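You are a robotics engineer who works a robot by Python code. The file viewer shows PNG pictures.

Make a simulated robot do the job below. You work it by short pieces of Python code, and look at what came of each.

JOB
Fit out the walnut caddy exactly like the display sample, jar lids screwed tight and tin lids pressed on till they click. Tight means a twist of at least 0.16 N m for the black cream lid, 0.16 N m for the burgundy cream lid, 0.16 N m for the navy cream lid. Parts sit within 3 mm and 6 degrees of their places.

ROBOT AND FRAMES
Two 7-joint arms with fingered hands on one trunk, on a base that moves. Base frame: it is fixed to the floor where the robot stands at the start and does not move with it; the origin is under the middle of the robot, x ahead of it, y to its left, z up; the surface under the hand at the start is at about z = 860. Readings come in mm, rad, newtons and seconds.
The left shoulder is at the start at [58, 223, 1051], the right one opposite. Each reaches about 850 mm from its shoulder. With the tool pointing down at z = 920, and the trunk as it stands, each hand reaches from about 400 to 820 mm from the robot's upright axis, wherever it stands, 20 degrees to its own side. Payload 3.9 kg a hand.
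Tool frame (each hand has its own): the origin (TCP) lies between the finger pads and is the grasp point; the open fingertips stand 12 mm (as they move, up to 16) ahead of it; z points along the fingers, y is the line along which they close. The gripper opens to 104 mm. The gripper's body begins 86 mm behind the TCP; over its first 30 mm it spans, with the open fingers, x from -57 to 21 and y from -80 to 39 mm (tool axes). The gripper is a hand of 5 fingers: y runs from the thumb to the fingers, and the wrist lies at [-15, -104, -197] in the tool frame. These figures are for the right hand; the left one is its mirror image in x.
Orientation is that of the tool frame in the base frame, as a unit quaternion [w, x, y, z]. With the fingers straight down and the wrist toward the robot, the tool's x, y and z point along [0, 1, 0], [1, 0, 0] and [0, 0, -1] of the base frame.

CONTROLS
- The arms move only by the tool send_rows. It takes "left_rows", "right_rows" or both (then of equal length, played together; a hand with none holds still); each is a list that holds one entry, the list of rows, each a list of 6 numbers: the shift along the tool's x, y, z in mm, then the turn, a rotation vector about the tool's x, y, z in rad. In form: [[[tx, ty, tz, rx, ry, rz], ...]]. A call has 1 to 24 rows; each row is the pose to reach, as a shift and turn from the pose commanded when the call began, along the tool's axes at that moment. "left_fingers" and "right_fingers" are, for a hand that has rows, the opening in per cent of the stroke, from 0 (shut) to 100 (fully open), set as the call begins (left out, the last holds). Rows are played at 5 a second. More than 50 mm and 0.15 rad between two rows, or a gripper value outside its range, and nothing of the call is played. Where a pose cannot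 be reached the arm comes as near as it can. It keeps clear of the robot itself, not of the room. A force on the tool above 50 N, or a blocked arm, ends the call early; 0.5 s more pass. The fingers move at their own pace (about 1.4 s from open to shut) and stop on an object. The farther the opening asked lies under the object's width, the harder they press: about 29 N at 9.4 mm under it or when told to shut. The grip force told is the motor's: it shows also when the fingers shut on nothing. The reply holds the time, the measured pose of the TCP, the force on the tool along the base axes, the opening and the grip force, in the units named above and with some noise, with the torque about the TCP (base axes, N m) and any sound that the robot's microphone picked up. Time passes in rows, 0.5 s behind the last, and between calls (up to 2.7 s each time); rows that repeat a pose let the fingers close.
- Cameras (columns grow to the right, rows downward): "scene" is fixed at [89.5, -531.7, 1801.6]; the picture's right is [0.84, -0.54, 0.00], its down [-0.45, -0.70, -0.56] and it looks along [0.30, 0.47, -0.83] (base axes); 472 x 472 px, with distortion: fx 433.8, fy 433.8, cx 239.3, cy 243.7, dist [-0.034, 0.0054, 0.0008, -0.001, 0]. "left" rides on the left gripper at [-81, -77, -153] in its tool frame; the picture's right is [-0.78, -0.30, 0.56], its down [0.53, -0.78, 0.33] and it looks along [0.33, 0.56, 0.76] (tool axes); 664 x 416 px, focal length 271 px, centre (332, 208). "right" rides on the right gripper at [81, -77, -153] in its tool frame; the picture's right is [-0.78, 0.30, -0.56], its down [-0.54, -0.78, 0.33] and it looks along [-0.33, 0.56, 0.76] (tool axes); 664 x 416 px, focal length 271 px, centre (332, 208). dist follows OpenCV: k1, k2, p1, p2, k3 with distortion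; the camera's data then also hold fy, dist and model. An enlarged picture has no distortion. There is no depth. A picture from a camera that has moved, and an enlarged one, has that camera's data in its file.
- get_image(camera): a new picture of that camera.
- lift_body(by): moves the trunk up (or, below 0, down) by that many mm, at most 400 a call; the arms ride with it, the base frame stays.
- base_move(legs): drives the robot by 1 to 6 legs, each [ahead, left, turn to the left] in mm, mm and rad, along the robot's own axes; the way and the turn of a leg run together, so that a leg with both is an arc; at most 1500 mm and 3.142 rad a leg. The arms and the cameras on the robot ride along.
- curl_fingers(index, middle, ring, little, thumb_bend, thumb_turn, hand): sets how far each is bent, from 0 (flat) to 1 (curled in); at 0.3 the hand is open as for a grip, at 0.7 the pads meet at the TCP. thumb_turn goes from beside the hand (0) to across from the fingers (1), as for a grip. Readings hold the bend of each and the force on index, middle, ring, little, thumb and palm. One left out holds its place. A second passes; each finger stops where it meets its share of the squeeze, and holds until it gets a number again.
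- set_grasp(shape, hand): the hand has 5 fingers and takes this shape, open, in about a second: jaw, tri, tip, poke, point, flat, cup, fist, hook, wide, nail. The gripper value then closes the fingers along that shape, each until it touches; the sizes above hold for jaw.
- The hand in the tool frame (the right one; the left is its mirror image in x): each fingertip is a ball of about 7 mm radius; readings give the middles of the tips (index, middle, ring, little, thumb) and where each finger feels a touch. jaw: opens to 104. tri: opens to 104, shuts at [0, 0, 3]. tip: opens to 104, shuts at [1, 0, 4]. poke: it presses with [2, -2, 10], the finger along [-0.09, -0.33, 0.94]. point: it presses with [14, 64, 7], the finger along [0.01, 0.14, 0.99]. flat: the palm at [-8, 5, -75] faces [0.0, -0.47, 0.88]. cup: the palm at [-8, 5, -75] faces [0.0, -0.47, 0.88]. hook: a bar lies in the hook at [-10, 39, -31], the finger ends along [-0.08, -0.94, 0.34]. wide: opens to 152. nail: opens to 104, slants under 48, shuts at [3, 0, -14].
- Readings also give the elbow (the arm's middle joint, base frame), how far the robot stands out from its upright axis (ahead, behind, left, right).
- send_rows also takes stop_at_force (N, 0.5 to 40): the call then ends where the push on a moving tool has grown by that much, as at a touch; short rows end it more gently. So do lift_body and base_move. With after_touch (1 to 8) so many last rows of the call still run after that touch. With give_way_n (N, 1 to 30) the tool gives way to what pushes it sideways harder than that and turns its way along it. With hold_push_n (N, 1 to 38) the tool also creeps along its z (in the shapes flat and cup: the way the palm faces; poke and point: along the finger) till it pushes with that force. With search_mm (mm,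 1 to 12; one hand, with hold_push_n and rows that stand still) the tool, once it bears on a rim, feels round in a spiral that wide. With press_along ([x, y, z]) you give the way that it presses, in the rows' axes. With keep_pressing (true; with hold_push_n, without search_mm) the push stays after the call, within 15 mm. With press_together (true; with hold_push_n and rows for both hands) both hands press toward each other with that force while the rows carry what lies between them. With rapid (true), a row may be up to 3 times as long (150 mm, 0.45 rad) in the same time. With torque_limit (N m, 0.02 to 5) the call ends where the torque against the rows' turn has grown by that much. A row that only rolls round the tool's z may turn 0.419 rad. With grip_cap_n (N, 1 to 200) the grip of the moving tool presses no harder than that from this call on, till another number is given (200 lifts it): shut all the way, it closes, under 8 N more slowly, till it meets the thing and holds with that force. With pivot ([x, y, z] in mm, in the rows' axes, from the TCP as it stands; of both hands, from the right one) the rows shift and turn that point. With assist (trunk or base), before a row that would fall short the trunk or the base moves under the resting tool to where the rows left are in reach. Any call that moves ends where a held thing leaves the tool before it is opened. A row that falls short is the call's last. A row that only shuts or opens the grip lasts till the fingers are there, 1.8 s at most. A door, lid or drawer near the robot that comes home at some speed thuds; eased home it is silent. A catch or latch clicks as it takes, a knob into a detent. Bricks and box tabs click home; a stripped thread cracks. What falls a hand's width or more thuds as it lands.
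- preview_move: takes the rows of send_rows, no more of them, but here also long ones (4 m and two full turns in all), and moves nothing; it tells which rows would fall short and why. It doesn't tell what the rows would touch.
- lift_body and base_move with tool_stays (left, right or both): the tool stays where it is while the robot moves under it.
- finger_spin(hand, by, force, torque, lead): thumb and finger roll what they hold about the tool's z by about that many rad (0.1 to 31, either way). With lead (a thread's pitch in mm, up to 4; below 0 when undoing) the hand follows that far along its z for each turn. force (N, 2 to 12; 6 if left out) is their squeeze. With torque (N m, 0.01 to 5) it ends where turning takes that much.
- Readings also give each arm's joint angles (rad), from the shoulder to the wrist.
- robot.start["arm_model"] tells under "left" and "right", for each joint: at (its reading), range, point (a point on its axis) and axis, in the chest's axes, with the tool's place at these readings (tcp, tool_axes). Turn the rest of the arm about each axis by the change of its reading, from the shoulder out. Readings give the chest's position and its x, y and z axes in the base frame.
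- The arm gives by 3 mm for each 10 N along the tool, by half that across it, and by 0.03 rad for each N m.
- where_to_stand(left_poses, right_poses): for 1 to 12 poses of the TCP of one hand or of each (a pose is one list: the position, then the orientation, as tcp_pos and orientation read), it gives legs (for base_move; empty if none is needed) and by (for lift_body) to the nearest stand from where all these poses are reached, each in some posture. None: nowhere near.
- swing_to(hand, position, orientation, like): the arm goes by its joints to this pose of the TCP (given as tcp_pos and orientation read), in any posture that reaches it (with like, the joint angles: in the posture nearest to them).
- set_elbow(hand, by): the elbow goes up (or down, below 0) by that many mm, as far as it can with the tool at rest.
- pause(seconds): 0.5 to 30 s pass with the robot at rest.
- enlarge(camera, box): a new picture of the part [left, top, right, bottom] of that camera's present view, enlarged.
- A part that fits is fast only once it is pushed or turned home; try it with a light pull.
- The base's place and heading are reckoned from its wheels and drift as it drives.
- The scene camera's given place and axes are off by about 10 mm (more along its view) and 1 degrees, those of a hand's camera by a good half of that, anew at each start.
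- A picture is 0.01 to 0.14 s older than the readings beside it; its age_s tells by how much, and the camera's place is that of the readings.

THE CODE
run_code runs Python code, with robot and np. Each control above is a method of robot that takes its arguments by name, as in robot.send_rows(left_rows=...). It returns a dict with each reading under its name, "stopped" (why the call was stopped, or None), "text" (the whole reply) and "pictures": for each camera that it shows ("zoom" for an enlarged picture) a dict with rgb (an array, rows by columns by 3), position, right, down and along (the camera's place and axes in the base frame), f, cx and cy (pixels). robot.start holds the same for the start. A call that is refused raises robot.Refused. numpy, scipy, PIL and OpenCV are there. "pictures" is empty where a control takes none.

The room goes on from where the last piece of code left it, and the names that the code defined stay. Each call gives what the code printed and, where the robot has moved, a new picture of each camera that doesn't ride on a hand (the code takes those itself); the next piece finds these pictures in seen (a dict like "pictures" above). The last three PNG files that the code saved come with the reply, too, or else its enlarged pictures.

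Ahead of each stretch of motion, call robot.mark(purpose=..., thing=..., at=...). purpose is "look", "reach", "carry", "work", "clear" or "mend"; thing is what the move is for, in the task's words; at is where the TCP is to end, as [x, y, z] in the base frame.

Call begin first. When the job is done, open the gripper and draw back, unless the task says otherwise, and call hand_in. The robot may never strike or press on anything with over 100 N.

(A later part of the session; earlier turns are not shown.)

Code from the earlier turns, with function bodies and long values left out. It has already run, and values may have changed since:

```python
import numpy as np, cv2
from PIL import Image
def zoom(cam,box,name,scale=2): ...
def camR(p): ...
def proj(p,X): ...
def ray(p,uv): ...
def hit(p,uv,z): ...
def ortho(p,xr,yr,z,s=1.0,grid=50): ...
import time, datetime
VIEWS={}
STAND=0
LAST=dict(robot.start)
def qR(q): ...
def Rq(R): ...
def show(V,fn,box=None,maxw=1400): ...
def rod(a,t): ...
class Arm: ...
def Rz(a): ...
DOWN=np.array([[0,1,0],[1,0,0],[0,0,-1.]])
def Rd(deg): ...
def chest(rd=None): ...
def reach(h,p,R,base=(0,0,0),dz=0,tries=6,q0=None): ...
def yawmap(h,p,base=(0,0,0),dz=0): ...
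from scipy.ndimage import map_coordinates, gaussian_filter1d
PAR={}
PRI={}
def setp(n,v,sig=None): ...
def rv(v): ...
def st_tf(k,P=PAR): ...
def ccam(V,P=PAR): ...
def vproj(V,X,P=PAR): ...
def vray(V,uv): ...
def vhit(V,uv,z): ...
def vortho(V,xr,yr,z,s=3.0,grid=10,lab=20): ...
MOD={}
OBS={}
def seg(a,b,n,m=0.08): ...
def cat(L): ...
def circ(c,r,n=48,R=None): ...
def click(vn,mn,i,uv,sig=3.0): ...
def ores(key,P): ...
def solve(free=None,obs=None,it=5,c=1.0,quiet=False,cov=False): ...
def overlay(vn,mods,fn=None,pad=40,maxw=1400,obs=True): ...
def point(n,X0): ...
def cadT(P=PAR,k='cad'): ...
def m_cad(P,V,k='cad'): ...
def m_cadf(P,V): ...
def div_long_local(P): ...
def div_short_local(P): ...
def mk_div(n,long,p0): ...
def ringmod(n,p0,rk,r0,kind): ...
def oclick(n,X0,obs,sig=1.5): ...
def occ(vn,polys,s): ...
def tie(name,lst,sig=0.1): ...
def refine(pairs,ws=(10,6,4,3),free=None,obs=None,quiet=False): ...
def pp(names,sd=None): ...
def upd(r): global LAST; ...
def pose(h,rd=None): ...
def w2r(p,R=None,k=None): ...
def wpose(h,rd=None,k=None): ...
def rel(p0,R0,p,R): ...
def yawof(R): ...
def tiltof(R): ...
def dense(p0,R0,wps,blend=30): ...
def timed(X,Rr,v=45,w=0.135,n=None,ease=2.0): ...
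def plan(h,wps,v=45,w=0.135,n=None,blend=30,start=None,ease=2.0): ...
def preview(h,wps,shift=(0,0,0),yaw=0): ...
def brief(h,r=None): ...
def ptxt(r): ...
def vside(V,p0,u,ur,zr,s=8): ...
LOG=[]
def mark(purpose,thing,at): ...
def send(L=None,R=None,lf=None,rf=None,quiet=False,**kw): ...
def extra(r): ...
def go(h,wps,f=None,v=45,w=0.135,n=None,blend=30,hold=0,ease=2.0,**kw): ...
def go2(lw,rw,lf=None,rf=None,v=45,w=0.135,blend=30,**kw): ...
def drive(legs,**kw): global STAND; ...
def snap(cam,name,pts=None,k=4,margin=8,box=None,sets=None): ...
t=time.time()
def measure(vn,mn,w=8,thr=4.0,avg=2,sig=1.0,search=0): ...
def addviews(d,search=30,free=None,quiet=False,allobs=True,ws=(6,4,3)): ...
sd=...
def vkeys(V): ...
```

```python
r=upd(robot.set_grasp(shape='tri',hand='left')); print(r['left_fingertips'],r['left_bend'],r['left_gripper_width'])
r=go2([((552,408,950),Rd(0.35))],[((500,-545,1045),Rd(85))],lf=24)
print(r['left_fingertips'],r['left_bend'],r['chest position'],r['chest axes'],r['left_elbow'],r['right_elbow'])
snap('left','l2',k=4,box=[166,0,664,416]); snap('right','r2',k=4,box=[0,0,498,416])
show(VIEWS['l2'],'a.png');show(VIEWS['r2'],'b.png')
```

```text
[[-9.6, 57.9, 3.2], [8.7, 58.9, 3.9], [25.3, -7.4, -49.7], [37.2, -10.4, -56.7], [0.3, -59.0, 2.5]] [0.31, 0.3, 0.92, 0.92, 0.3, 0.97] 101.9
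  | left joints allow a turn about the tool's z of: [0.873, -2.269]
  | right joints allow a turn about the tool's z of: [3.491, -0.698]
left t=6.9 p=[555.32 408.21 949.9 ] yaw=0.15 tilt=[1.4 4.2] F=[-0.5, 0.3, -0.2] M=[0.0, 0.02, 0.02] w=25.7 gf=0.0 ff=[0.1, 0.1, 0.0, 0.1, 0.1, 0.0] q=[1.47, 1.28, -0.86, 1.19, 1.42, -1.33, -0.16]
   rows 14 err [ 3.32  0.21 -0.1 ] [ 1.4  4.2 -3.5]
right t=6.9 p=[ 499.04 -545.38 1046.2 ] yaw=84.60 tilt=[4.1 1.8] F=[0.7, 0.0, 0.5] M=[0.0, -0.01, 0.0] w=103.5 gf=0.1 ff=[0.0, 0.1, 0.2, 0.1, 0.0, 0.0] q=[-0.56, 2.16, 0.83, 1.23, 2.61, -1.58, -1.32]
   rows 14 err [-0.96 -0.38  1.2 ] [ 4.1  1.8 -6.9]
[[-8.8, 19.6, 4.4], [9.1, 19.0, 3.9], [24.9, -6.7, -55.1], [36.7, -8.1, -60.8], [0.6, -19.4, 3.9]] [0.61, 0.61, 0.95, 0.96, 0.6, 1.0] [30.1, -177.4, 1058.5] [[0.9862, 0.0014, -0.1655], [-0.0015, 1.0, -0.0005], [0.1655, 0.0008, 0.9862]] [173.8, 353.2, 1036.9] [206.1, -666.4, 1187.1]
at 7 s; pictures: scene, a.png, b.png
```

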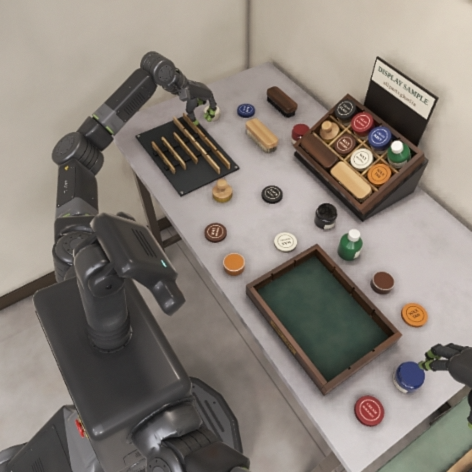

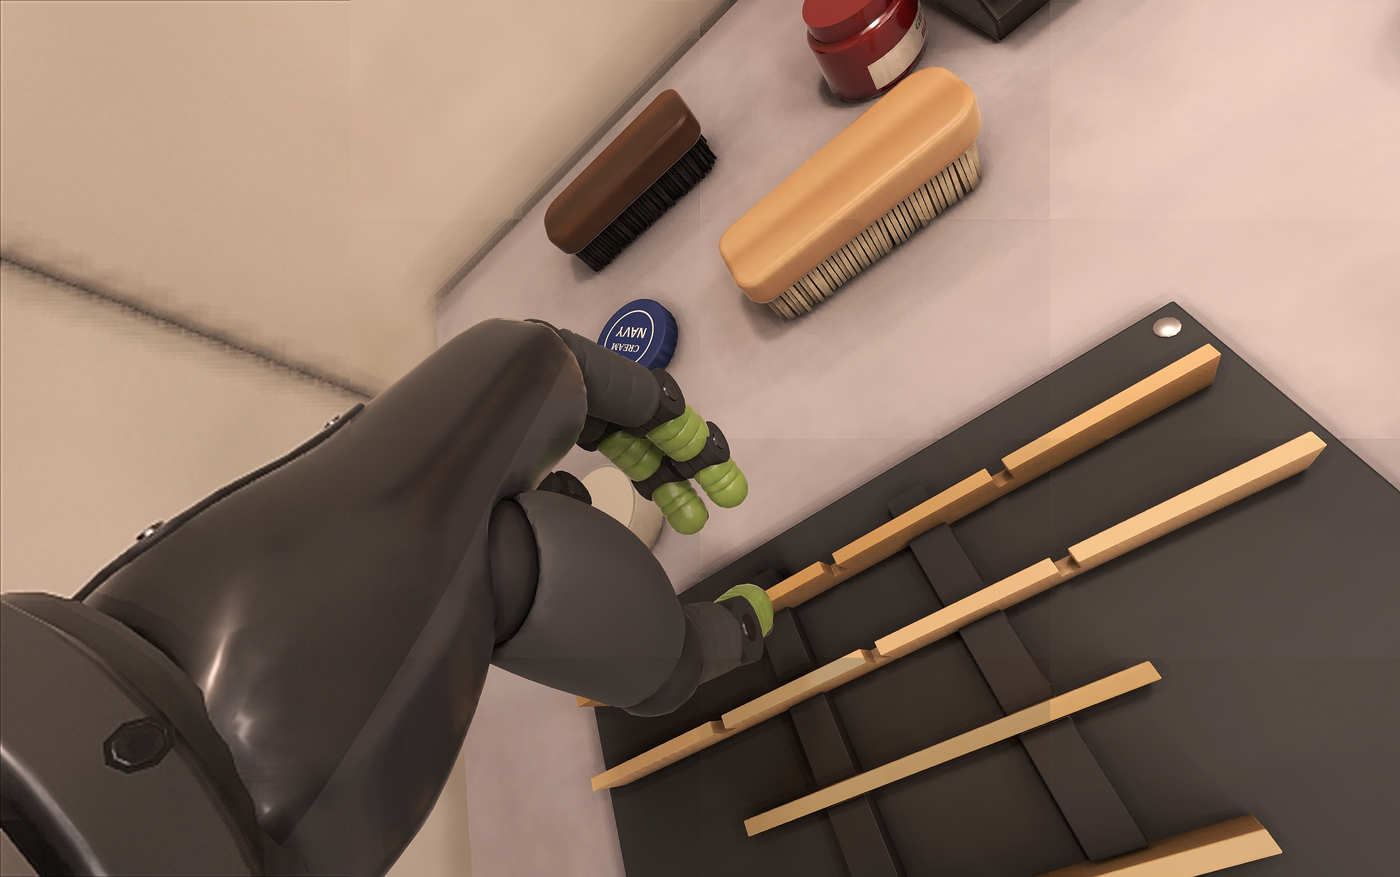

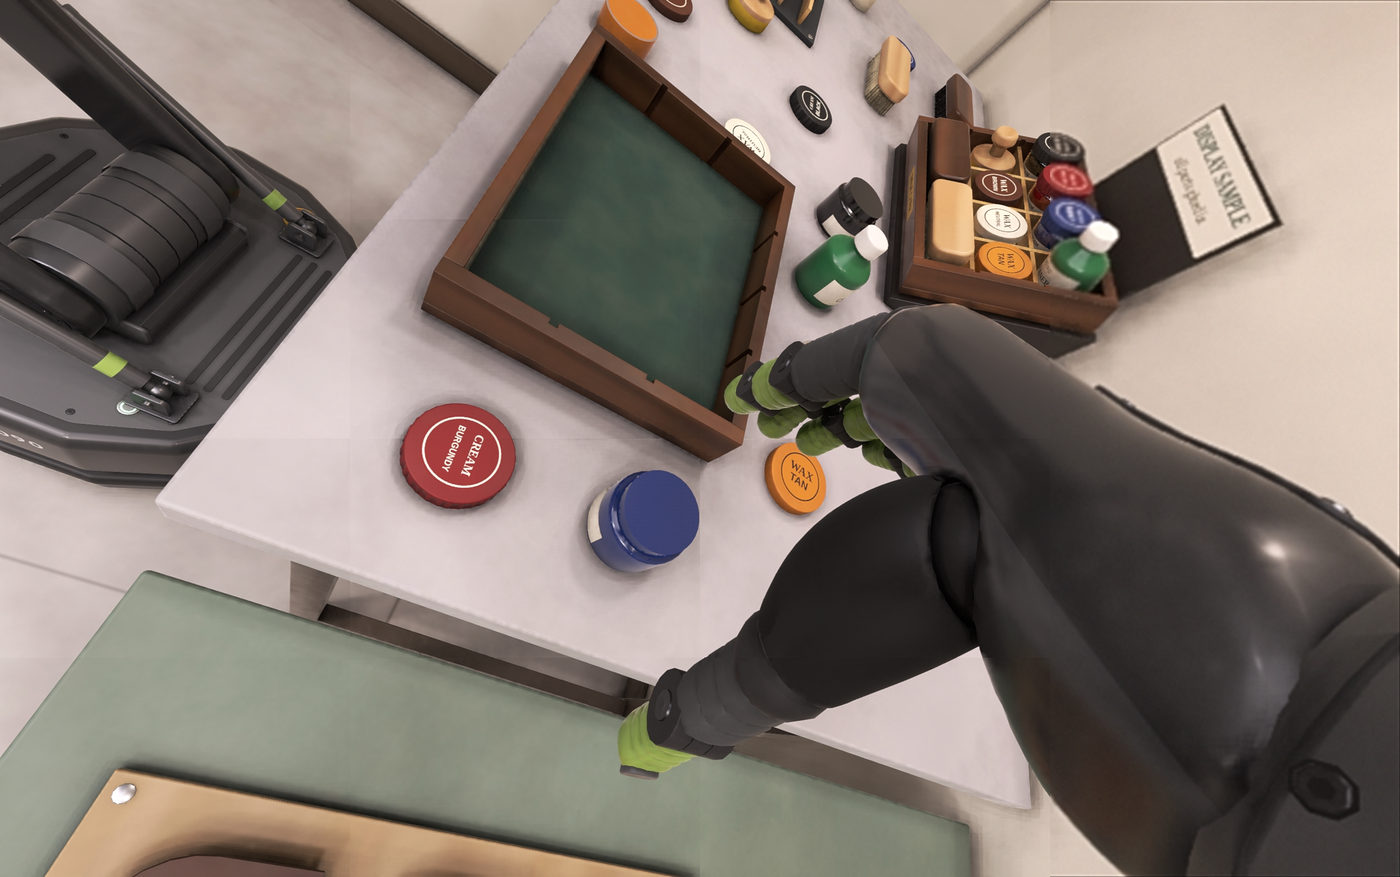

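```python
snap('scene','s2',k=6,box=[125,75,440,435])
BODY={'left':[(0,580),(300,450),(490,312),(550,315),(600,345),(690,375),(600,490),(660,550),(700,610),(700,700),(640,725),(490,675),(430,850),(420,877),(0,877)]}
BODY['right']=[(1400-x,y) for x,y in BODY['left']]
BODY['right']=[(1400,560),(1100,380),(950,298),(880,305),(790,340),(800,480),(750,620),(700,680),(760,740),(970,650),(1100,877),(1400,877)]
def handocc(vn,tips=True):
    V=VIEWS[vn]; h=V['cam']; s=V['mask'].shape[1]/1400; m=np.zeros(V['mask'].shape,np.uint8)
    cv2.fillPoly(m,[(np.array(BODY[h])*s).astype(np.int32)],1)
    p,R=wpose(h,V['rd'],V['stand']); ft=np.array(V['rd'][h+'_fingertips']); c,Rc,f=ccam(V); sg=1 if h=='left' else -1
    for i,t in enumerate(ft):
        if i<4: chain=[t,t+[0,14 if t[2]>-25 else 25,-22 if t[2]>-25 else 10],[t[0],45,-60]]
        else: chain=[t,t+[0,-14,-22],[0,-45,-70]]
        X=np.array(chain,float)@R.T+p; uv=vproj(V,X); d=(X-c)@Rc[:,2]
        for j in range(2): cv2.line(m,tuple(uv[j].astype(int)),tuple(uv[j+1].astype(int)),1,int(2*(10+3*j)*f/d[j]))
    V['occ']=m>0
handocc('l2');handocc('r2')
occ('s1',[[(700,1230),(1020,990),(1130,850),(1220,835),(1270,850),(1610,690),(1700,620),(1900,700),(1900,1250),(1620,960),(1140,1180),(880,1400),(700,1400)],[(1920,1720),(2050,1730),(2250,1950),(2700,1950),(2700,2800),(2000,2800),(2050,2000)]],1)
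sd=addviews({'s2':['cad','cadf','D1','D2','S1','S2','S3','Lnavy','Lblack','Lneu','Lbrown','Ltan','Lburg'],'r2':['cad','Ltan','Lburg','Lblack']},search=40)
im=overlay('l2',['D1','D2','S1','S2','Lnavy'],'a.png')
pp(['c_scene','c_left','c_right','st1','cad','cads','D1','v_r2'],sd)
```

```text
s2/cad n235 m0.16; s2/cadf n29 m0.10; s2/D1 n88 m0.10; s2/D2 n88 m0.08; s2/S1 n48 m0.06; s2/S2 n48 m0.04; s2/S3 n48 m0.06; s2/Lnavy n60 m0.04; s2/Lblack n60 m0.08; s2/Lneu n60 m0.11; s2/Lbrown n60 m0.03; s2/Ltan n60 m0.07; s2/Lburg n60 m0.12; r2/cad n205 m0.18; r2/Ltan n17 m0.09; r2/Lburg n60 m0.06; r2/Lblack n60 m0.04
c_scene [-1.16  1.68  7.02  9.6  -2.43  0.95 -1.16] +-[2.72 2.26 5.14 0.51 3.1  4.44 1.48]
c_left [-4.56 -2.7   0.86 -1.15 -9.49  3.31 -0.74] +-[2.35 1.99 2.86 3.23 2.12 4.11 0.87]
c_right [ 0.97  1.    2.78 -2.87 -8.31 -0.6  -0.1 ] +-[2.14 1.58 2.7  3.02 1.9  4.12 0.69]
st1 [-0.66  1.48 -0.41] +-[1.12 1.24 0.94]
cad [ 479.31 -261.11   17.32  910.44] +-[0.68 0.66 5.38 4.09]
cads [107.31 146.55  11.75  29.43 -39.18  68.56   5.91   3.92  31.64] +-[0.66 0.89 0.08 0.19 0.25 0.42 0.06 0.05 0.22]
D1 [552.32 391.17 896.48   6.97  -0.04   0.  ] +-[3.66 4.14 4.18 5.4  0.81 1.  ]
v_r2 [-0.03  0.03 -0.04 -0.31 -0.03 -0.35] +-[0.5  0.5  0.46 0.76 0.73 0.68]
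at 7 s; pictures: a.png
```

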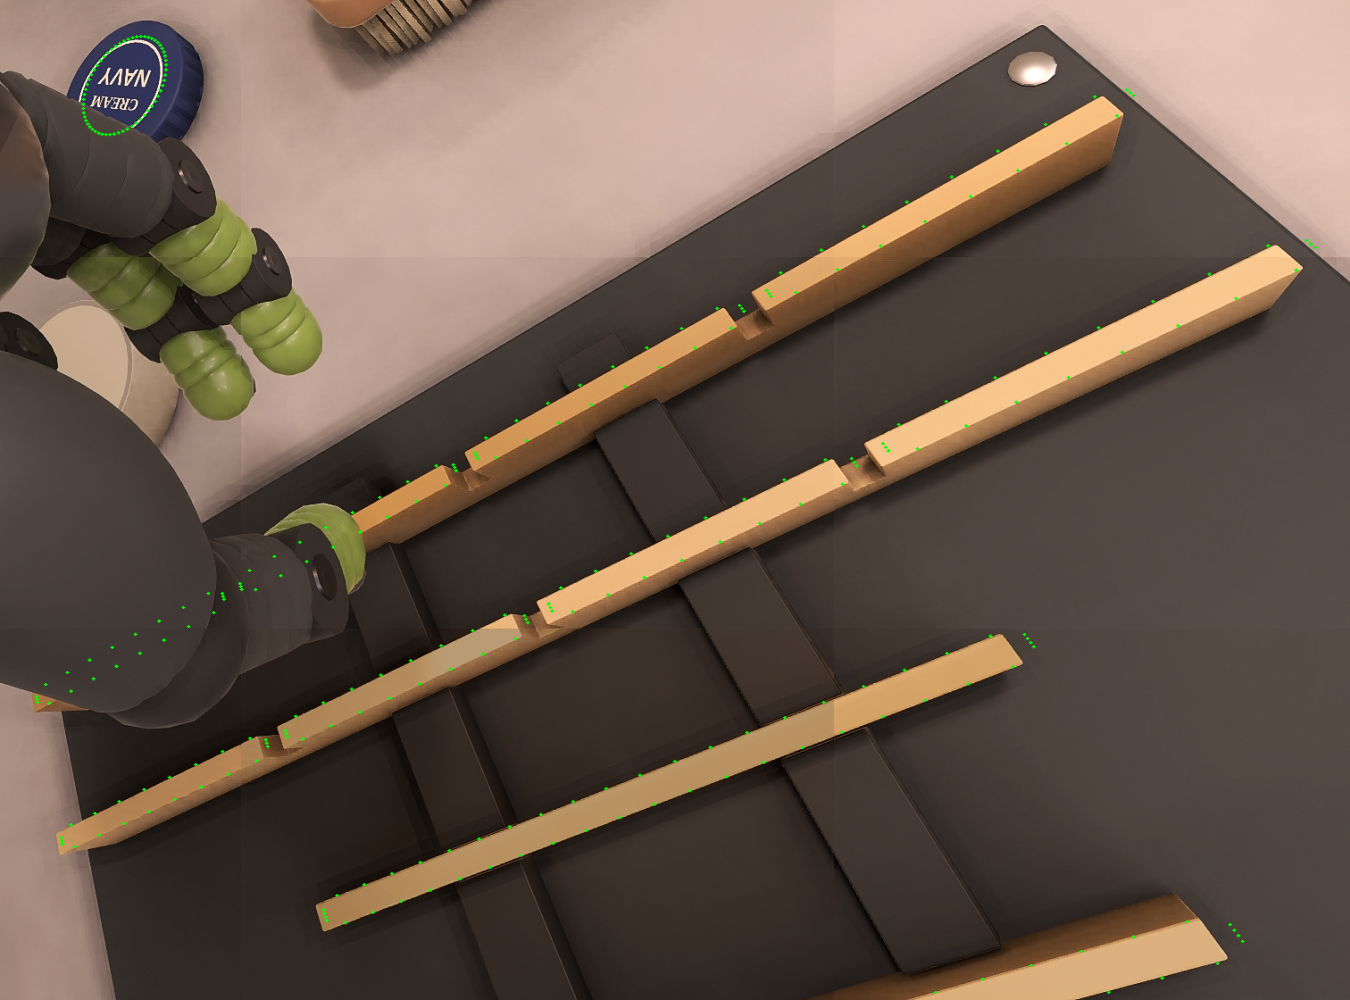

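```python
V=VIEWS['l2']
# seed with clicks on divider end centres (from the overlay, converted to mosaic pixels)
def ovinv(vn,mods,pad=40,maxw=1400):
    V=VIEWS[vn]; A=np.concatenate([vproj(V,MOD[m][1](PAR,V)[0]) for m in mods]); H,W=V['mask'].shape
    A=A[(A[:,0]>0)&(A[:,0]<W)&(A[:,1]>0)&(A[:,1]<H)]
    x0,y0=np.maximum(A.min(0)-pad,0).astype(int); x1,y1=np.minimum(A.max(0)+pad,[W,H]).astype(int); s=min(maxw/(x1-x0),1000/(y1-y0),4)
    return lambda u,v:np.array([u/s+x0,v/s+y0])
inv=ovinv('l2',['D1','D2','S1','S2','Lnavy'])
def endmod(n,long):
    def fn(P,V):
        p=P[n]; L=P['dls' if long else 'dss'][0]; R=Rz(p[3]/1000); return np.array([[0,-L/2,0],[0,L/2,0]])@R.T+p[:3],np.array([[1.,0,0]]*2)
    MOD[n+'e']=([n,'dls','dss'],fn,'edge')
for n in('D1','D2'): endmod(n,True)
endmod('S1',False)
cl=[('D1e',0,inv(1114,106)),('D2e',0,inv(1290,257)),('D2e',1,inv(60,844)),('S1e',0,inv(1012,649)),('S1e',1,inv(320,918))]
for m,i,uv in cl: click('l2',m,i,uv,sig=1)
solve(it=5,c=30,quiet=True)
sd=addviews({'l2':['D1','D2','S1','S2','Lnavy']},search=0)
for m in('D1e','D2e','S1e'): OBS.pop(('l2',m))
sd=refine([k for k in OBS],(3,),quiet=False)
pp([n for n in PAR if n[0]!='p'],sd)
```

```text
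l2/D1 n53 m0.22; l2/D2 n88 m0.16; l2/S1 n48 m0.19; l2/S2 n11 m0.03; l2/Lnavy n29 m0.08
s0/Lblack n60 m0.02; s0/Ltan n60 m0.05; s0/Lbrown n60 m0.04; s0/Lburg n60 m0.20; s0/Tbrown n60 m0.12; s0/Ttan n30 m0.21; s0/cad n121 m0.15; s0/D1 n61 m0.07; s0/D2 n63 m0.06; l0/Lblack n60 m0.04; l0/Lneu n60 m0.09; l0/cad n20 m0.39; l0/D1 n84 m0.05; l0/D2 n53 m0.06; r0/Lblack n60 m0.03; r0/Lneu n60 m0.07; r0/Ltan n59 m0.14; r0/Tbrown n60 m0.27; r0/Ttan n36 m1.22; r0/cad n230 m0.16; r0/cadf n44 m0.13; s0/cadf n17 m0.06; s1/cad n181 m0.13; s1/D1 n52 m0.10; s1/D2 n44 m0.12; s1/S1 n25 m0.11; s1/S2 n32 m0.07; s1/S3 n37 m0.03; s1/Lnavy n60 m0.04; s1/Lblack n60 m0.13; s1/Lneu n60 m0.03; s1/Lbrown n60 m0.04; s1/Ttan n38 m0.43; s0/S1 n38 m0.05; s0/S2 n34 m0.04; s0/S3 n30 m0.04; l1/cad n98 m0.17; l1/Lneu n60 m0.04; l1/Ltan n60 m0.07; l1/Tbrown n60 m0.68; r1/cad n184 m0.14; r1/Ltan n60 m0.02; r1/Lburg n60 m0.02; r1/Tbrown n60 m0.18; s2/cad n235 m0.14; s2/cadf n29 m0.11; s2/D1 n88 m0.10; s2/D2 n88 m0.12; s2/S1 n48 m0.06; s2/S2 n48 m0.09; s2/S3 n48 m0.06; s2/Lnavy n60 m0.04; s2/Lblack n60 m0.06; s2/Lneu n60 m0.10; s2/Lbrown n60 m0.04; s2/Ltan n60 m0.08; s2/Lburg n60 m0.13; r2/cad n205 m0.17; r2/Ltan n17 m0.09; r2/Lburg n60 m0.06; r2/Lblack n60 m0.04; l2/D1 n53 m0.22; l2/D2 n88 m0.17; l2/S1 n48 m0.20; l2/S2 n11 m0.04; l2/Lnavy n29 m0.08
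c_scene [-2.62  1.88  3.97  9.4  -2.06  0.6  -1.58] +-[1.15 2.07 3.34 0.46 1.06 1.43 1.41]
c_left [-5.83 -2.16  1.59 -2.21 -8.3   3.25 -0.71] +-[2.03 1.43 2.68 1.09 1.07 1.32 0.84]
c_right [ 0.43  1.61  2.42 -2.71 -8.29 -0.76 -0.45] +-[1.98 1.27 2.64 1.07 0.84 1.25 0.68]
st0 [0. 0. 0.] +-[0. 0. 0.]
v_r0 [ 0.2  -0.07 -0.33  0.23 -0.65 -0.66] +-[0.45 0.45 0.33 0.69 0.7  0.81]
v_l0 [-0.19  0.07 -0.76  0.06  0.11  0.46] +-[0.45 0.45 0.33 0.75 0.89 0.82]
cad [ 479.3  -261.08   17.54  908.53] +-[0.68 0.66 1.7  3.45]
cads [107.86 147.29  11.81  29.56 -39.41  68.92   5.95   3.94  31.8 ] +-[0.16 0.22 0.03 0.07 0.08 0.11 0.05 0.04 0.12]
dls [277.86   4.94  69.02   5.9   22.  ] +-[   0.42    0.02    0.12    0.06 1000.  ]
dss [141.48  22.  ] +-[   0.25 1000.  ]
Lblack [603.38 106.55 878.11] +-[0.95 0.94 3.46]
rk_jl [20.15] +-[0.03]
Lneu [538.15 -46.81 875.06] +-[0.78 0.79 3.46]
rk_tl [20.15] +-[0.03]
Ltan [ 670.59 -379.82  875.08] +-[0.74 0.71 3.46]
Lbrown [400.48  79.35 875.06] +-[0.93 0.93 3.46]
Lburg [ 432.52 -484.94  878.11] +-[0.77 0.68 3.46]
Tbrown [ 663.24 -276.28  888.38] +-[0.72 0.72 3.46]
rk_t [25.7] +-[0.05]
Ttan [386.4  -35.43 888.43] +-[0.81 0.84 3.46]
D1 [552.53 394.51 894.42   7.3    0.16   0.03] +-[1.32 1.21 3.45 1.73 0.72 1.  ]
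D2 [517.53 394.26 894.4    7.3    0.12  -0.  ] +-[1.32 1.2  3.45 1.74 0.71 1.  ]
st1 [-0.61  0.63 -0.46] +-[0.53 0.53 0.86]
S1 [482.52 393.28 894.44   7.33   0.08  -0.01] +-[1.32 1.2  3.45 1.82 0.91 1.  ]
S2 [442.54 394.5  894.42   7.48   0.05  -0.01] +-[1.33 1.2  3.45 2.08 0.92 1.  ]
S3 [407.57 392.68 894.42   7.75   0.18  -0.  ] +-[1.33 1.23 3.45 2.23 0.94 1.  ]
Lnavy [743.8  456.39 878.1 ] +-[1.45 1.38 3.46]
v_l1 [ 0.23 -0.02  0.63  0.3  -0.98 -0.43] +-[0.44 0.44 0.32 0.77 0.81 0.7 ]
v_r1 [-0.2   0.02  0.52 -0.14  0.07  1.05] +-[0.45 0.45 0.34 0.71 0.72 0.67]
v_r2 [-0.03  0.01 -0.22 -0.66  0.03 -0.37] +-[0.5  0.5  0.35 0.74 0.73 0.67]
v_l2 [-0.   -0.01  0.16 -0.25  0.85 -0.02] +-[0.49 0.48 0.35 0.81 0.84 0.7 ]
at 7 s; pictures: none, as the robot has not moved
```

```python
def sphere_sil(c,r,cam,n=48):
    d=c-cam; L=np.linalg.norm(d); d=d/L; a=np.cross(d,[0.3,0.2,1.]); a/=np.linalg.norm(a); b=np.cross(d,a)
    return circ(c-d*r*r/L,r*np.sqrt(1-r*r/L/L),n,np.stack([a,b,d],1))
def tipsview(vn,h,fn,which=(0,1,4),r=7):
    V=VIEWS[vn]; p,R=wpose(h,V['rd'],V['stand']); ft=np.array(V['rd'][h+'_fingertips'])[list(which)]@R.T+p; c=ccam(V)[0]
    MOD['tmp']=([],lambda P,V:cat([sphere_sil(t,r,c) for t in ft]),'edge'); return overlay(vn,['tmp'],fn,pad=40)
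tipsview('l2','left','a.png'); tipsview('s2','left','b.png'); tipsview('r2','right','c.png',(0,1,2,4))
```

```text
at 7 s; pictures: a.png, b.png, c.png
```

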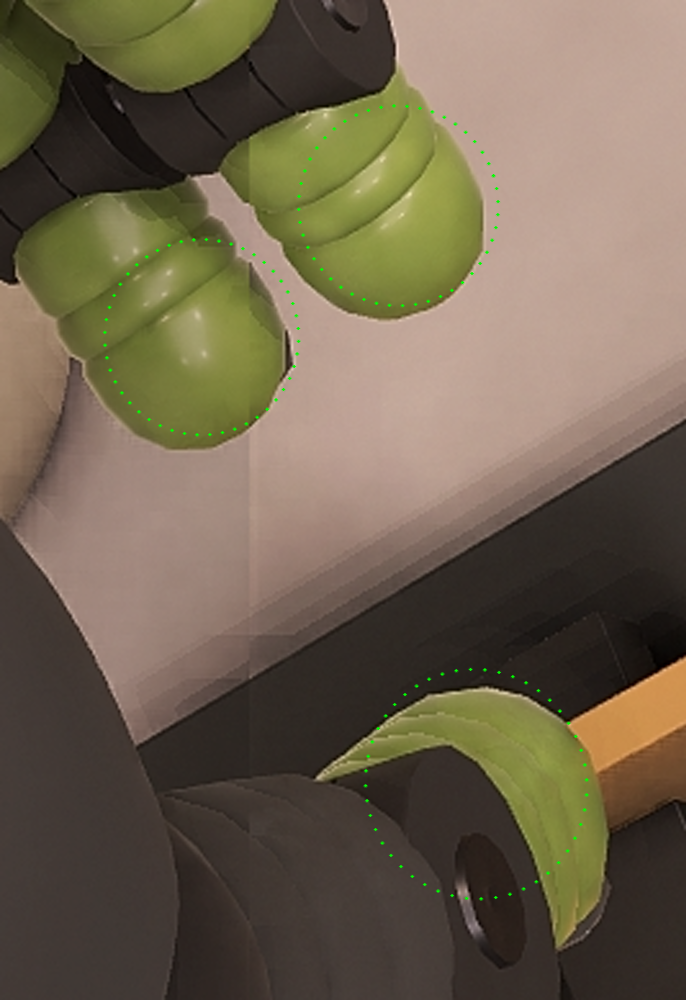

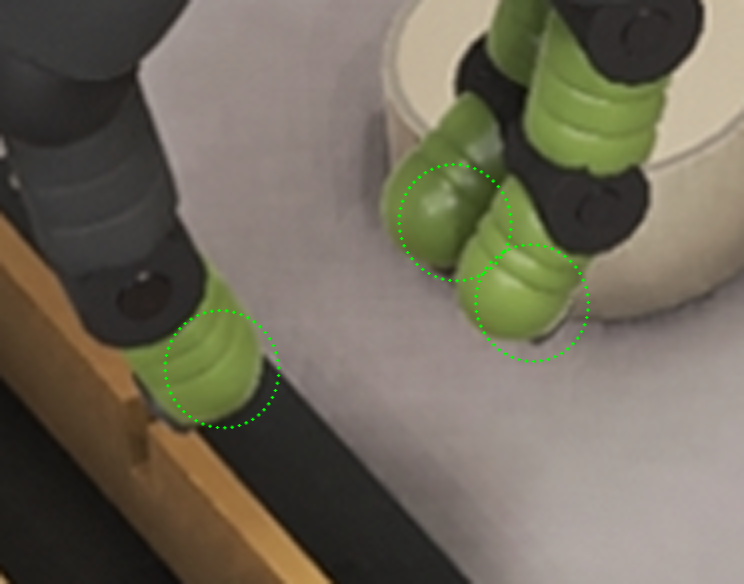

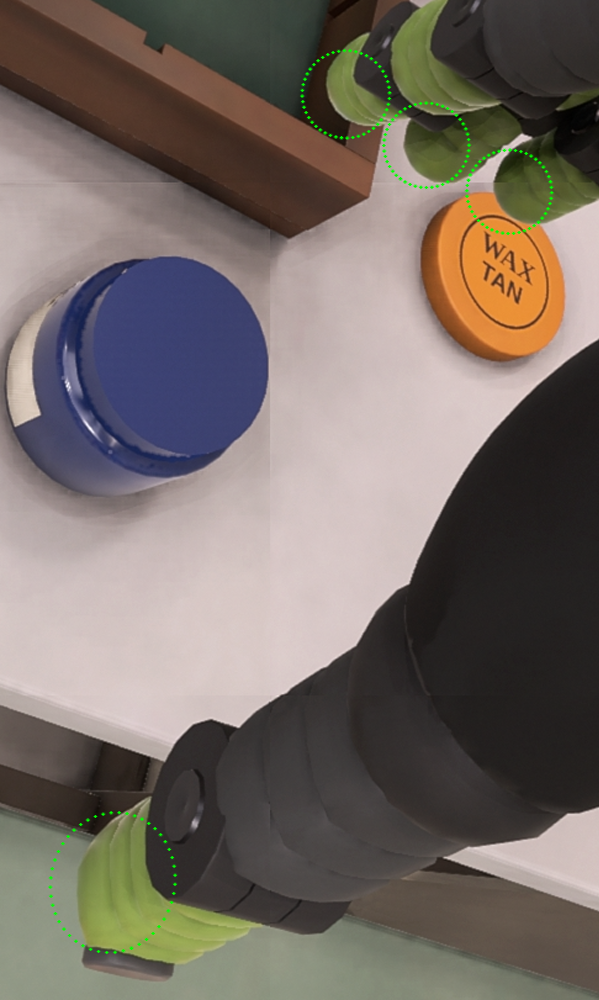

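```python
def tipmod(vn,h):
    rd=VIEWS[vn]['rd']; k=VIEWS[vn]['stand']; p,R=pose(h,rd); X=np.array(rd[h+'_fingertips'])@R.T+p
    def fn(P,V):
        Rs,ts=st_tf(k,P); return X@Rs.T+ts,np.tile([1.,0,0],(5,1))
    MOD['tips_'+vn]=(['st%d'%k],fn,'edge'); return fn(PAR,None)[0]
def tipclicks(vn,h,d,which,s_over,sig):
    X=tipmod(vn,h); uv=vproj(VIEWS[vn],X)
    for i,dd in zip(which,d): click(vn,'tips_'+vn,i,uv[i]+np.array(dd)/s_over,sig=sig)
def ovscale(vn,h,which):
    V=VIEWS[vn]; X=tipmod(vn,h)[list(which)]; c=ccam(V)[0]; A=vproj(V,cat([sphere_sil(t,7,c) for t in X])[0]); e=A.max(0)-A.min(0)+80
    return min(1400/e[0],1000/e[1],4)
tipclicks('l2','left',[(-14,15),(-14,12)],(0,1),ovscale('l2','left',(0,1,4)),3.5)
tipclicks('s2','left',[(-19,-16),(-18,-9),(-14,-1)],(0,1,4),ovscale('s2','left',(0,1,4)),1.8)
tipclicks('r2','right',[(22,-4),(16,-3),(26,-8)],(0,1,2),ovscale('r2','right',(0,1,2,4)),4)
sd=solve(it=6,c=2,quiet=True)
for v in('l2','s2','r2'): print(ores((v,'tips_'+v),PAR))
pp(['c_scene','c_left','c_right','st1','cad','cads','D1','D2','Lneu','Lblack','Tbrown'],sd)
Image.fromarray(np.concatenate([vside(VIEWS['r2'],cadT()[1]+cadT()[0]@[0,-PAR['cads'][1],0],cadT()[0]@[1,0,0],[-20,130],[850,915]),vside(VIEWS['s2'],cadT()[1]+cadT()[0]@[-PAR['cads'][0],0,0],cadT()[0]@[0,-1,0],[10,160],[850,915])])).save('a.png')
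```

```text
[ 0.118 -0.485 -0.204  0.131]
[ 0.586  0.272  0.391 -0.696 -0.185 -1.753]
[-1.682 -0.428 -0.372 -0.53  -2.251  0.555]
c_scene [-4.45  3.27  6.89  9.61  0.05  2.47 -1.75] +-[0.99 0.68 1.7  0.44 0.77 0.95 1.35]
c_left [-4.57 -1.75  4.58 -0.42 -7.71  5.08 -0.77] +-[0.46 0.47 0.86 0.91 0.91 0.87 0.83]
c_right [-1.8   2.18  4.61 -4.19 -7.21  1.3  -0.53] +-[0.58 0.45 0.76 0.81 0.73 0.81 0.66]
st1 [-0.68  0.6  -0.46] +-[0.5  0.52 0.86]
cad [ 479.49 -260.89   14.87  905.35] +-[0.62 0.56 1.1  0.73]
cads [107.88 147.31  11.74  29.56 -39.43  68.95   5.95   3.91  31.86] +-[0.1  0.13 0.03 0.06 0.07 0.07 0.05 0.04 0.11]
D1 [554.47 394.67 891.23   4.76   0.11   0.03] +-[0.81 0.72 0.74 1.16 0.72 1.  ]
D2 [519.46 394.51 891.21   4.76   0.11  -0.  ] +-[0.81 0.72 0.74 1.18 0.7  1.  ]
Lneu [538.95 -46.7  871.87] +-[0.61 0.57 0.75]
Lblack [604.6  106.51 874.96] +-[0.66 0.61 0.75]
Tbrown [ 663.42 -276.59  885.26] +-[0.64 0.59 0.75]
at 7 s; pictures: a.png
```

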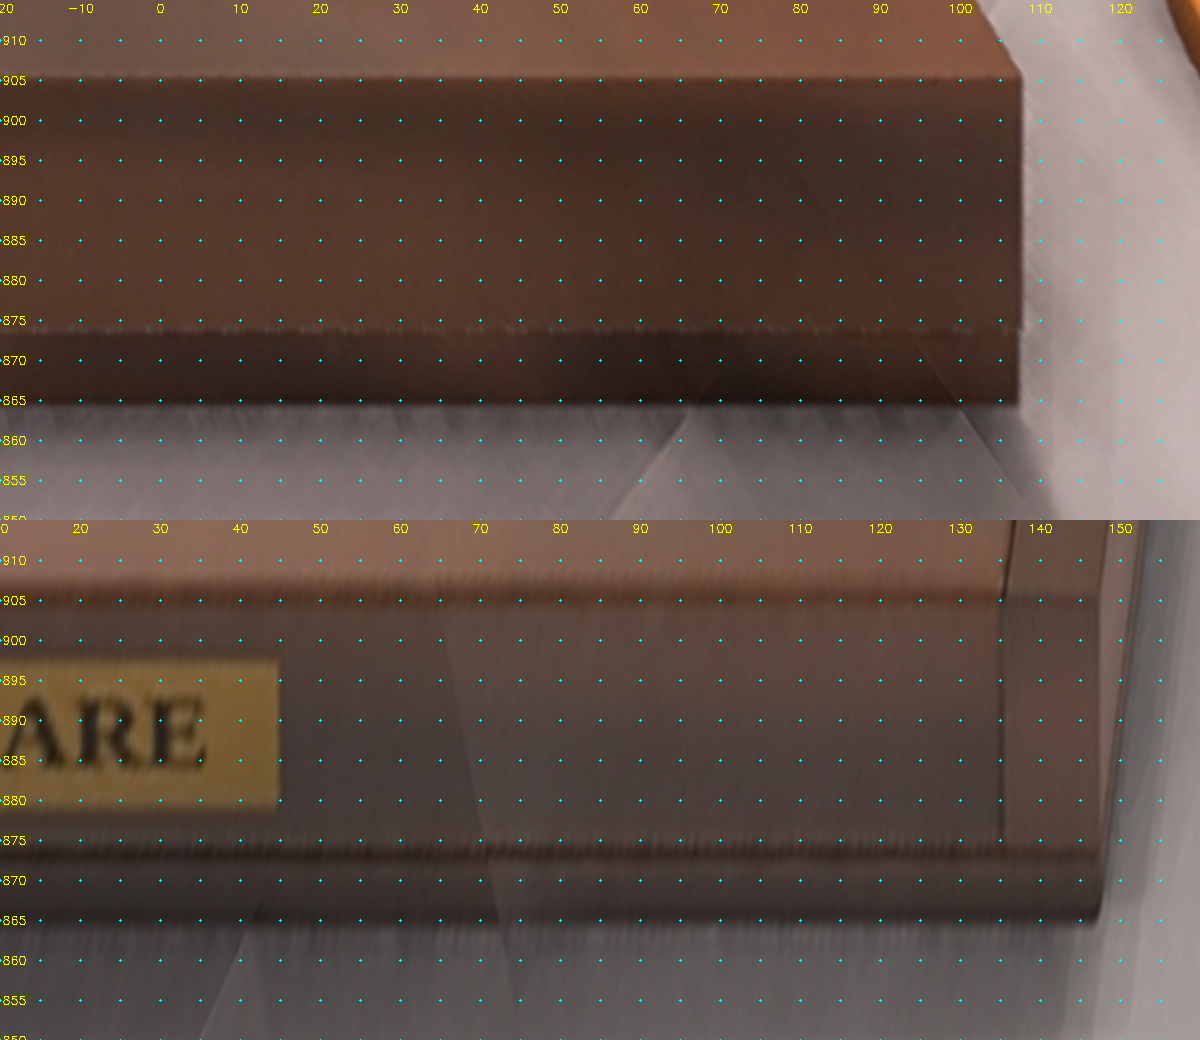

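```python
def divT(n):
    p=PAR[n]; return Rz(p[3]/1000)@rv([p[4]/1000,p[5]/1000,0]),p[:3].copy()
Rdv,cdv=divT('D1'); tgt=cdv+Rdv@[0,16,-3.5]
mark('reach','long divider',tgt)
r=go('left',[(tgt,Rdv@DOWN)],v=30)
print(tgt,r['left_fingertips'])
```

```text
| left joints allow a turn about the tool's z of: [0.873, -2.443]
left t=8.3 p=[553.21 411.17 886.5 ] yaw=-0.03 tilt=[-4.2 -4.2] F=[0.7, 0.7, 0.5] M=[0.0, 0.01, -0.02] w=25.7 gf=0.1 ff=[0.1, 0.0, 0.1, 0.0, 0.0, 0.1] q=[1.29, 1.33, -0.87, 1.23, 1.49, -1.14, -0.17]
   rows 5 err [-1.18  0.5  -1.23] [-4.3 -4.3 -5.2]
[554.394 410.673 887.729] [[-8.8, 19.6, 4.4], [9.1, 19.0, 3.9], [24.9, -6.7, -55.1], [36.7, -8.1, -60.8], [0.6, -19.4, 3.9]]
at 8 s; pictures: scene
```

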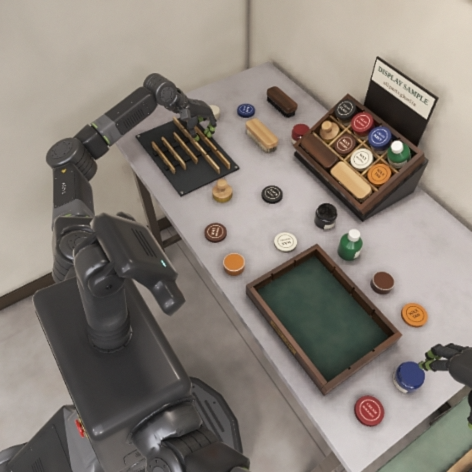

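```python
def mpts(mods,V=None): return np.concatenate([MOD[m][1](PAR,V)[0] for m in mods])
snap('left','l3',mpts(['D1','D2','S1','Lnavy'])); handocc('l3')
sd=addviews({'l3':['D1','D2','S1','Lnavy']},search=15); pp(['v_l3','v_l2','c_left','D1'],sd)
overlay('l3',['D1','D2','S1'],'a.png')
def grip(h,f,n=1,**kw):
    p,R=pose(h); s=[(p,R)]*n
    return send(L=s,lf=f,**kw) if h=='left' else send(R=s,rf=f,**kw)
r=grip('left',0,grip_cap_n=25); print(r['left_fingertips'])
```

```text
l3/D1 n56 m0.29; l3/D2 n18 m0.14; l3/S1 n48 m0.71; l3/Lnavy n55 m0.05
v_l3 [-0.31 -0.01  0.22  0.19 -0.78  0.75] +-[0.32 0.32 0.29 0.68 0.69 0.6 ]
v_l2 [ 0.71  0.    0.06 -0.42  1.   -0.34] +-[0.31 0.32 0.28 0.74 0.69 0.59]
c_left [-4.73 -1.95  3.88 -0.8  -7.97  4.41 -0.73] +-[0.44 0.47 0.99 0.84 0.85 0.87 0.83]
D1 [554.04 394.34 891.97   5.38   0.27   0.13] +-[0.84 0.76 0.89 1.21 0.69 1.  ]
  | left_mean force: [0.69, -0.45, 0.29]
  | left_touch: [[-9.7, 3.2, 4.8], [11.5, 4.4, 4.4], -, -, [0.5, -1.4, 2.8]]
  | right_mean force: [-0.08, 0.1, 0.03]
  | left joints allow a turn about the tool's z of: [0.873, -2.443]
left t=10.5 p=[552.1  408.62 886.2 ] yaw=-0.10 tilt=[-7.1 -1.4] F=[2.2, -2.6, -0.5] M=[-0.06, -0.01, -0.02] w=1.3 gf=25.4 ff=[13.4, 14.3, 0.0, 0.1, 23.8, 0.0] q=[1.29, 1.33, -0.87, 1.23, 1.49, -1.14, -0.16]
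   rows 1 err [-1.  -2.6 -0.3] [-2.8  2.8 -1.4]
[[-9.8, 7.1, 4.1], [11.1, 7.4, 3.8], [24.0, -7.9, -61.6], [35.7, -7.9, -67.2], [0.3, -6.1, 2.1]]
at 10 s; pictures: scene, a.png
```

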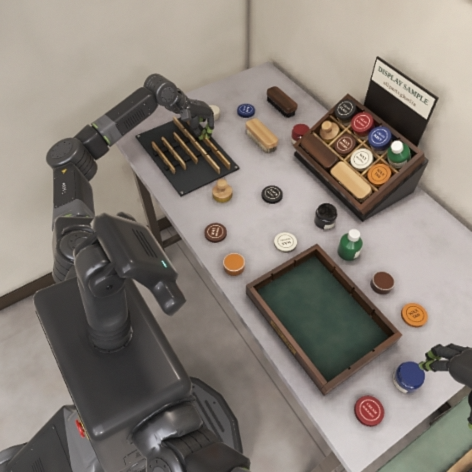

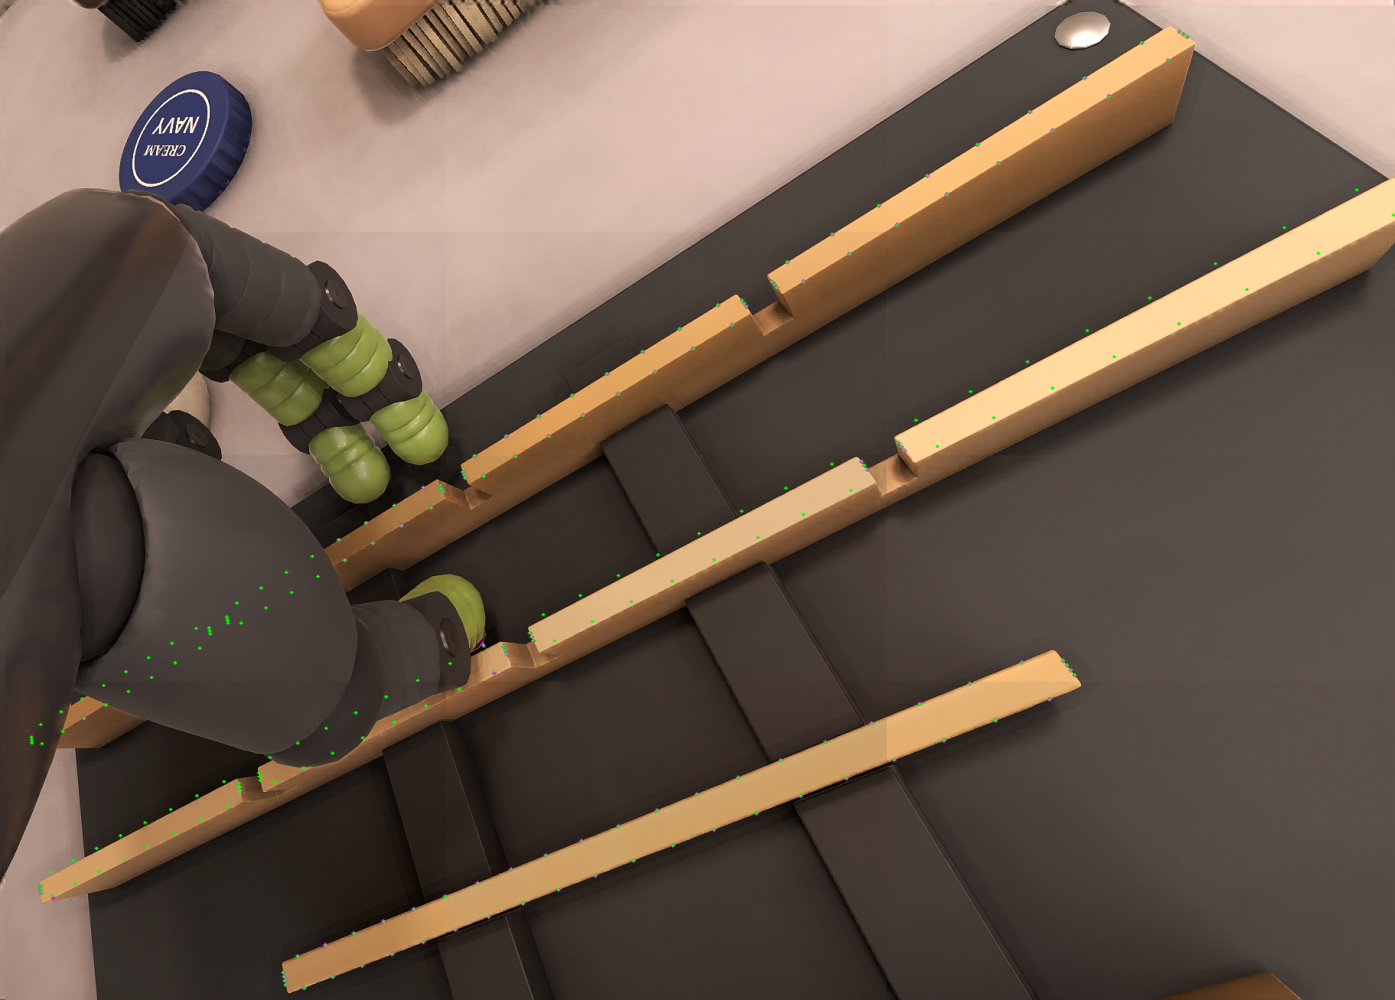

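```python
for a,k,r_ in LOG: print(r_['time'],r_['chest position'],r_['chest axes'][0],r_['chest axes'][1],r_['right_tcp_pos'],r_['right_orientation'])
OBS.pop(('l3','D2')); solve(quiet=True)
p,R=wpose('left'); Rdv,cdv=divT('D1')
INH=(R.T@(cdv-p),R.T@Rdv); INH[0][1]=0.6; print(INH)
def tcp_for(c,Robj,inh=None):
    t,Ri=inh or INH; R=Robj@Ri.T; return np.array(c)-R@t,R
Rc,cc=cadT(); ctr=cc+Rc@[PAR['cads'][3],0,22+7]
tp,tR=tcp_for(ctr,Rc); print(tp,yawof(tR),tiltof(tR))
mark('carry','long divider',tp-[0,0,39])
r=go('left',[(p+[0.7,0,25],R),(p+[0,0,85],R),(tp+[0,0,35],tR),(tp,tR)],v=42,blend=40,hold=3)
print(r['left_fingertips'],r['chest position'])
```

```text
6.9 [30.1, -177.4, 1058.5] [0.9862, 0.0014, -0.1655] [-0.0015, 1.0, -0.0005] [500.1, -546.6, 1046.2] [-0.001, 0.047, 0.999, 0.002]
8.3 [30.1, -177.3, 1058.5] [0.9862, 0.0014, -0.1656] [-0.0015, 1.0, -0.0006] [500.2, -546.7, 1046.1] [-0.001, 0.047, 0.999, 0.002]
10.5 [30.4, -177.9, 1058.5] [0.9862, 0.0011, -0.1658] [-0.0012, 1.0, -0.0001] [499.5, -546.8, 1046.3] [-0.001, 0.047, 0.999, 0.002]
(array([-14.187,   0.6  ,  -5.397]), array([[ 0.007,  1.   , -0.007],
       [ 1.   , -0.007,  0.002],
       [ 0.002, -0.007, -1.   ]]))
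[ 508.375 -246.369  929.28 ] 0.4805480764475512 [-7.303 -1.628]
  | left_mean force: [0.01, 0.05, -0.38]
  | left_touch: [[-12.9, 4.9, 5.2], [6.8, 0.2, 2.0], -, -, [-5.5, -1.0, 3.0]]
  | right_mean force: [-0.13, 0.1, 0.19]
  | left joints allow a turn about the tool's z of: [2.793, -1.396]
left t=15.9 p=[ 513.27 -247.57  927.2 ] yaw=0.87 tilt=[-1.4 -4.3] F=[-0.3, 0.3, 0.1] M=[-0.03, 0.02, 0.01] w=0.1 gf=23.7 ff=[21.6, 9.0, 0.1, 0.0, 22.2, 0.0] q=[1.82, 0.13, -1.42, 1.71, 1.01, -1.71, 1.52]
   rows 24 err [ 4.89 -1.2  -2.08] [ 5.9 -2.6  6.8]
[[-10.6, 4.7, 2.6], [7.8, 4.3, 1.6], [25.1, -3.7, -66.0], [37.0, -6.3, -69.9], [-6.6, -6.6, 3.1]] [30.1, -179.2, 1057.1]
at 16 s; pictures: scene
```

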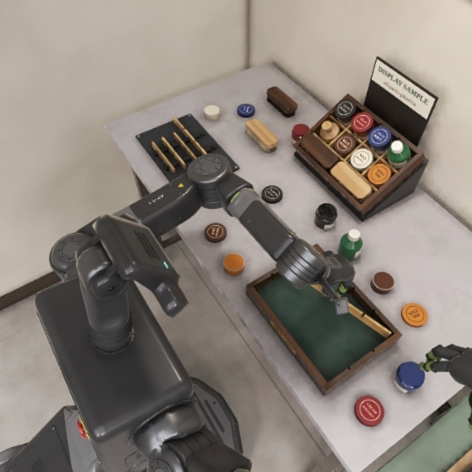

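```python
def cadpts(z=(0,30)):
    Rc,cc=cadT(); g=np.array([[x,y,z_] for x in np.linspace(-110,110,9) for y in np.linspace(-150,150,11) for z_ in z]); return g@Rc.T+cc
snap('left','l4',cadpts()); snap('right','r4',cadpts(),k=6); snap('scene','s4',cadpts(),k=6)
def crop(vn,pts,fn,pad=20):
    V=VIEWS[vn]; uv=vproj(V,pts); H,W=V['mask'].shape; a=np.maximum(uv.min(0)-pad,0); b=np.minimum(uv.max(0)+pad,[W,H]); return show(V,fn,[a[0],a[1],b[0],b[1]])
show(VIEWS['l4'],'a.png'); crop('r4',cadpts((0,60)),'b.png'); crop('s4',cadpts(),'c.png')
```

```text
at 16 s; pictures: a.png, b.png, c.png
```

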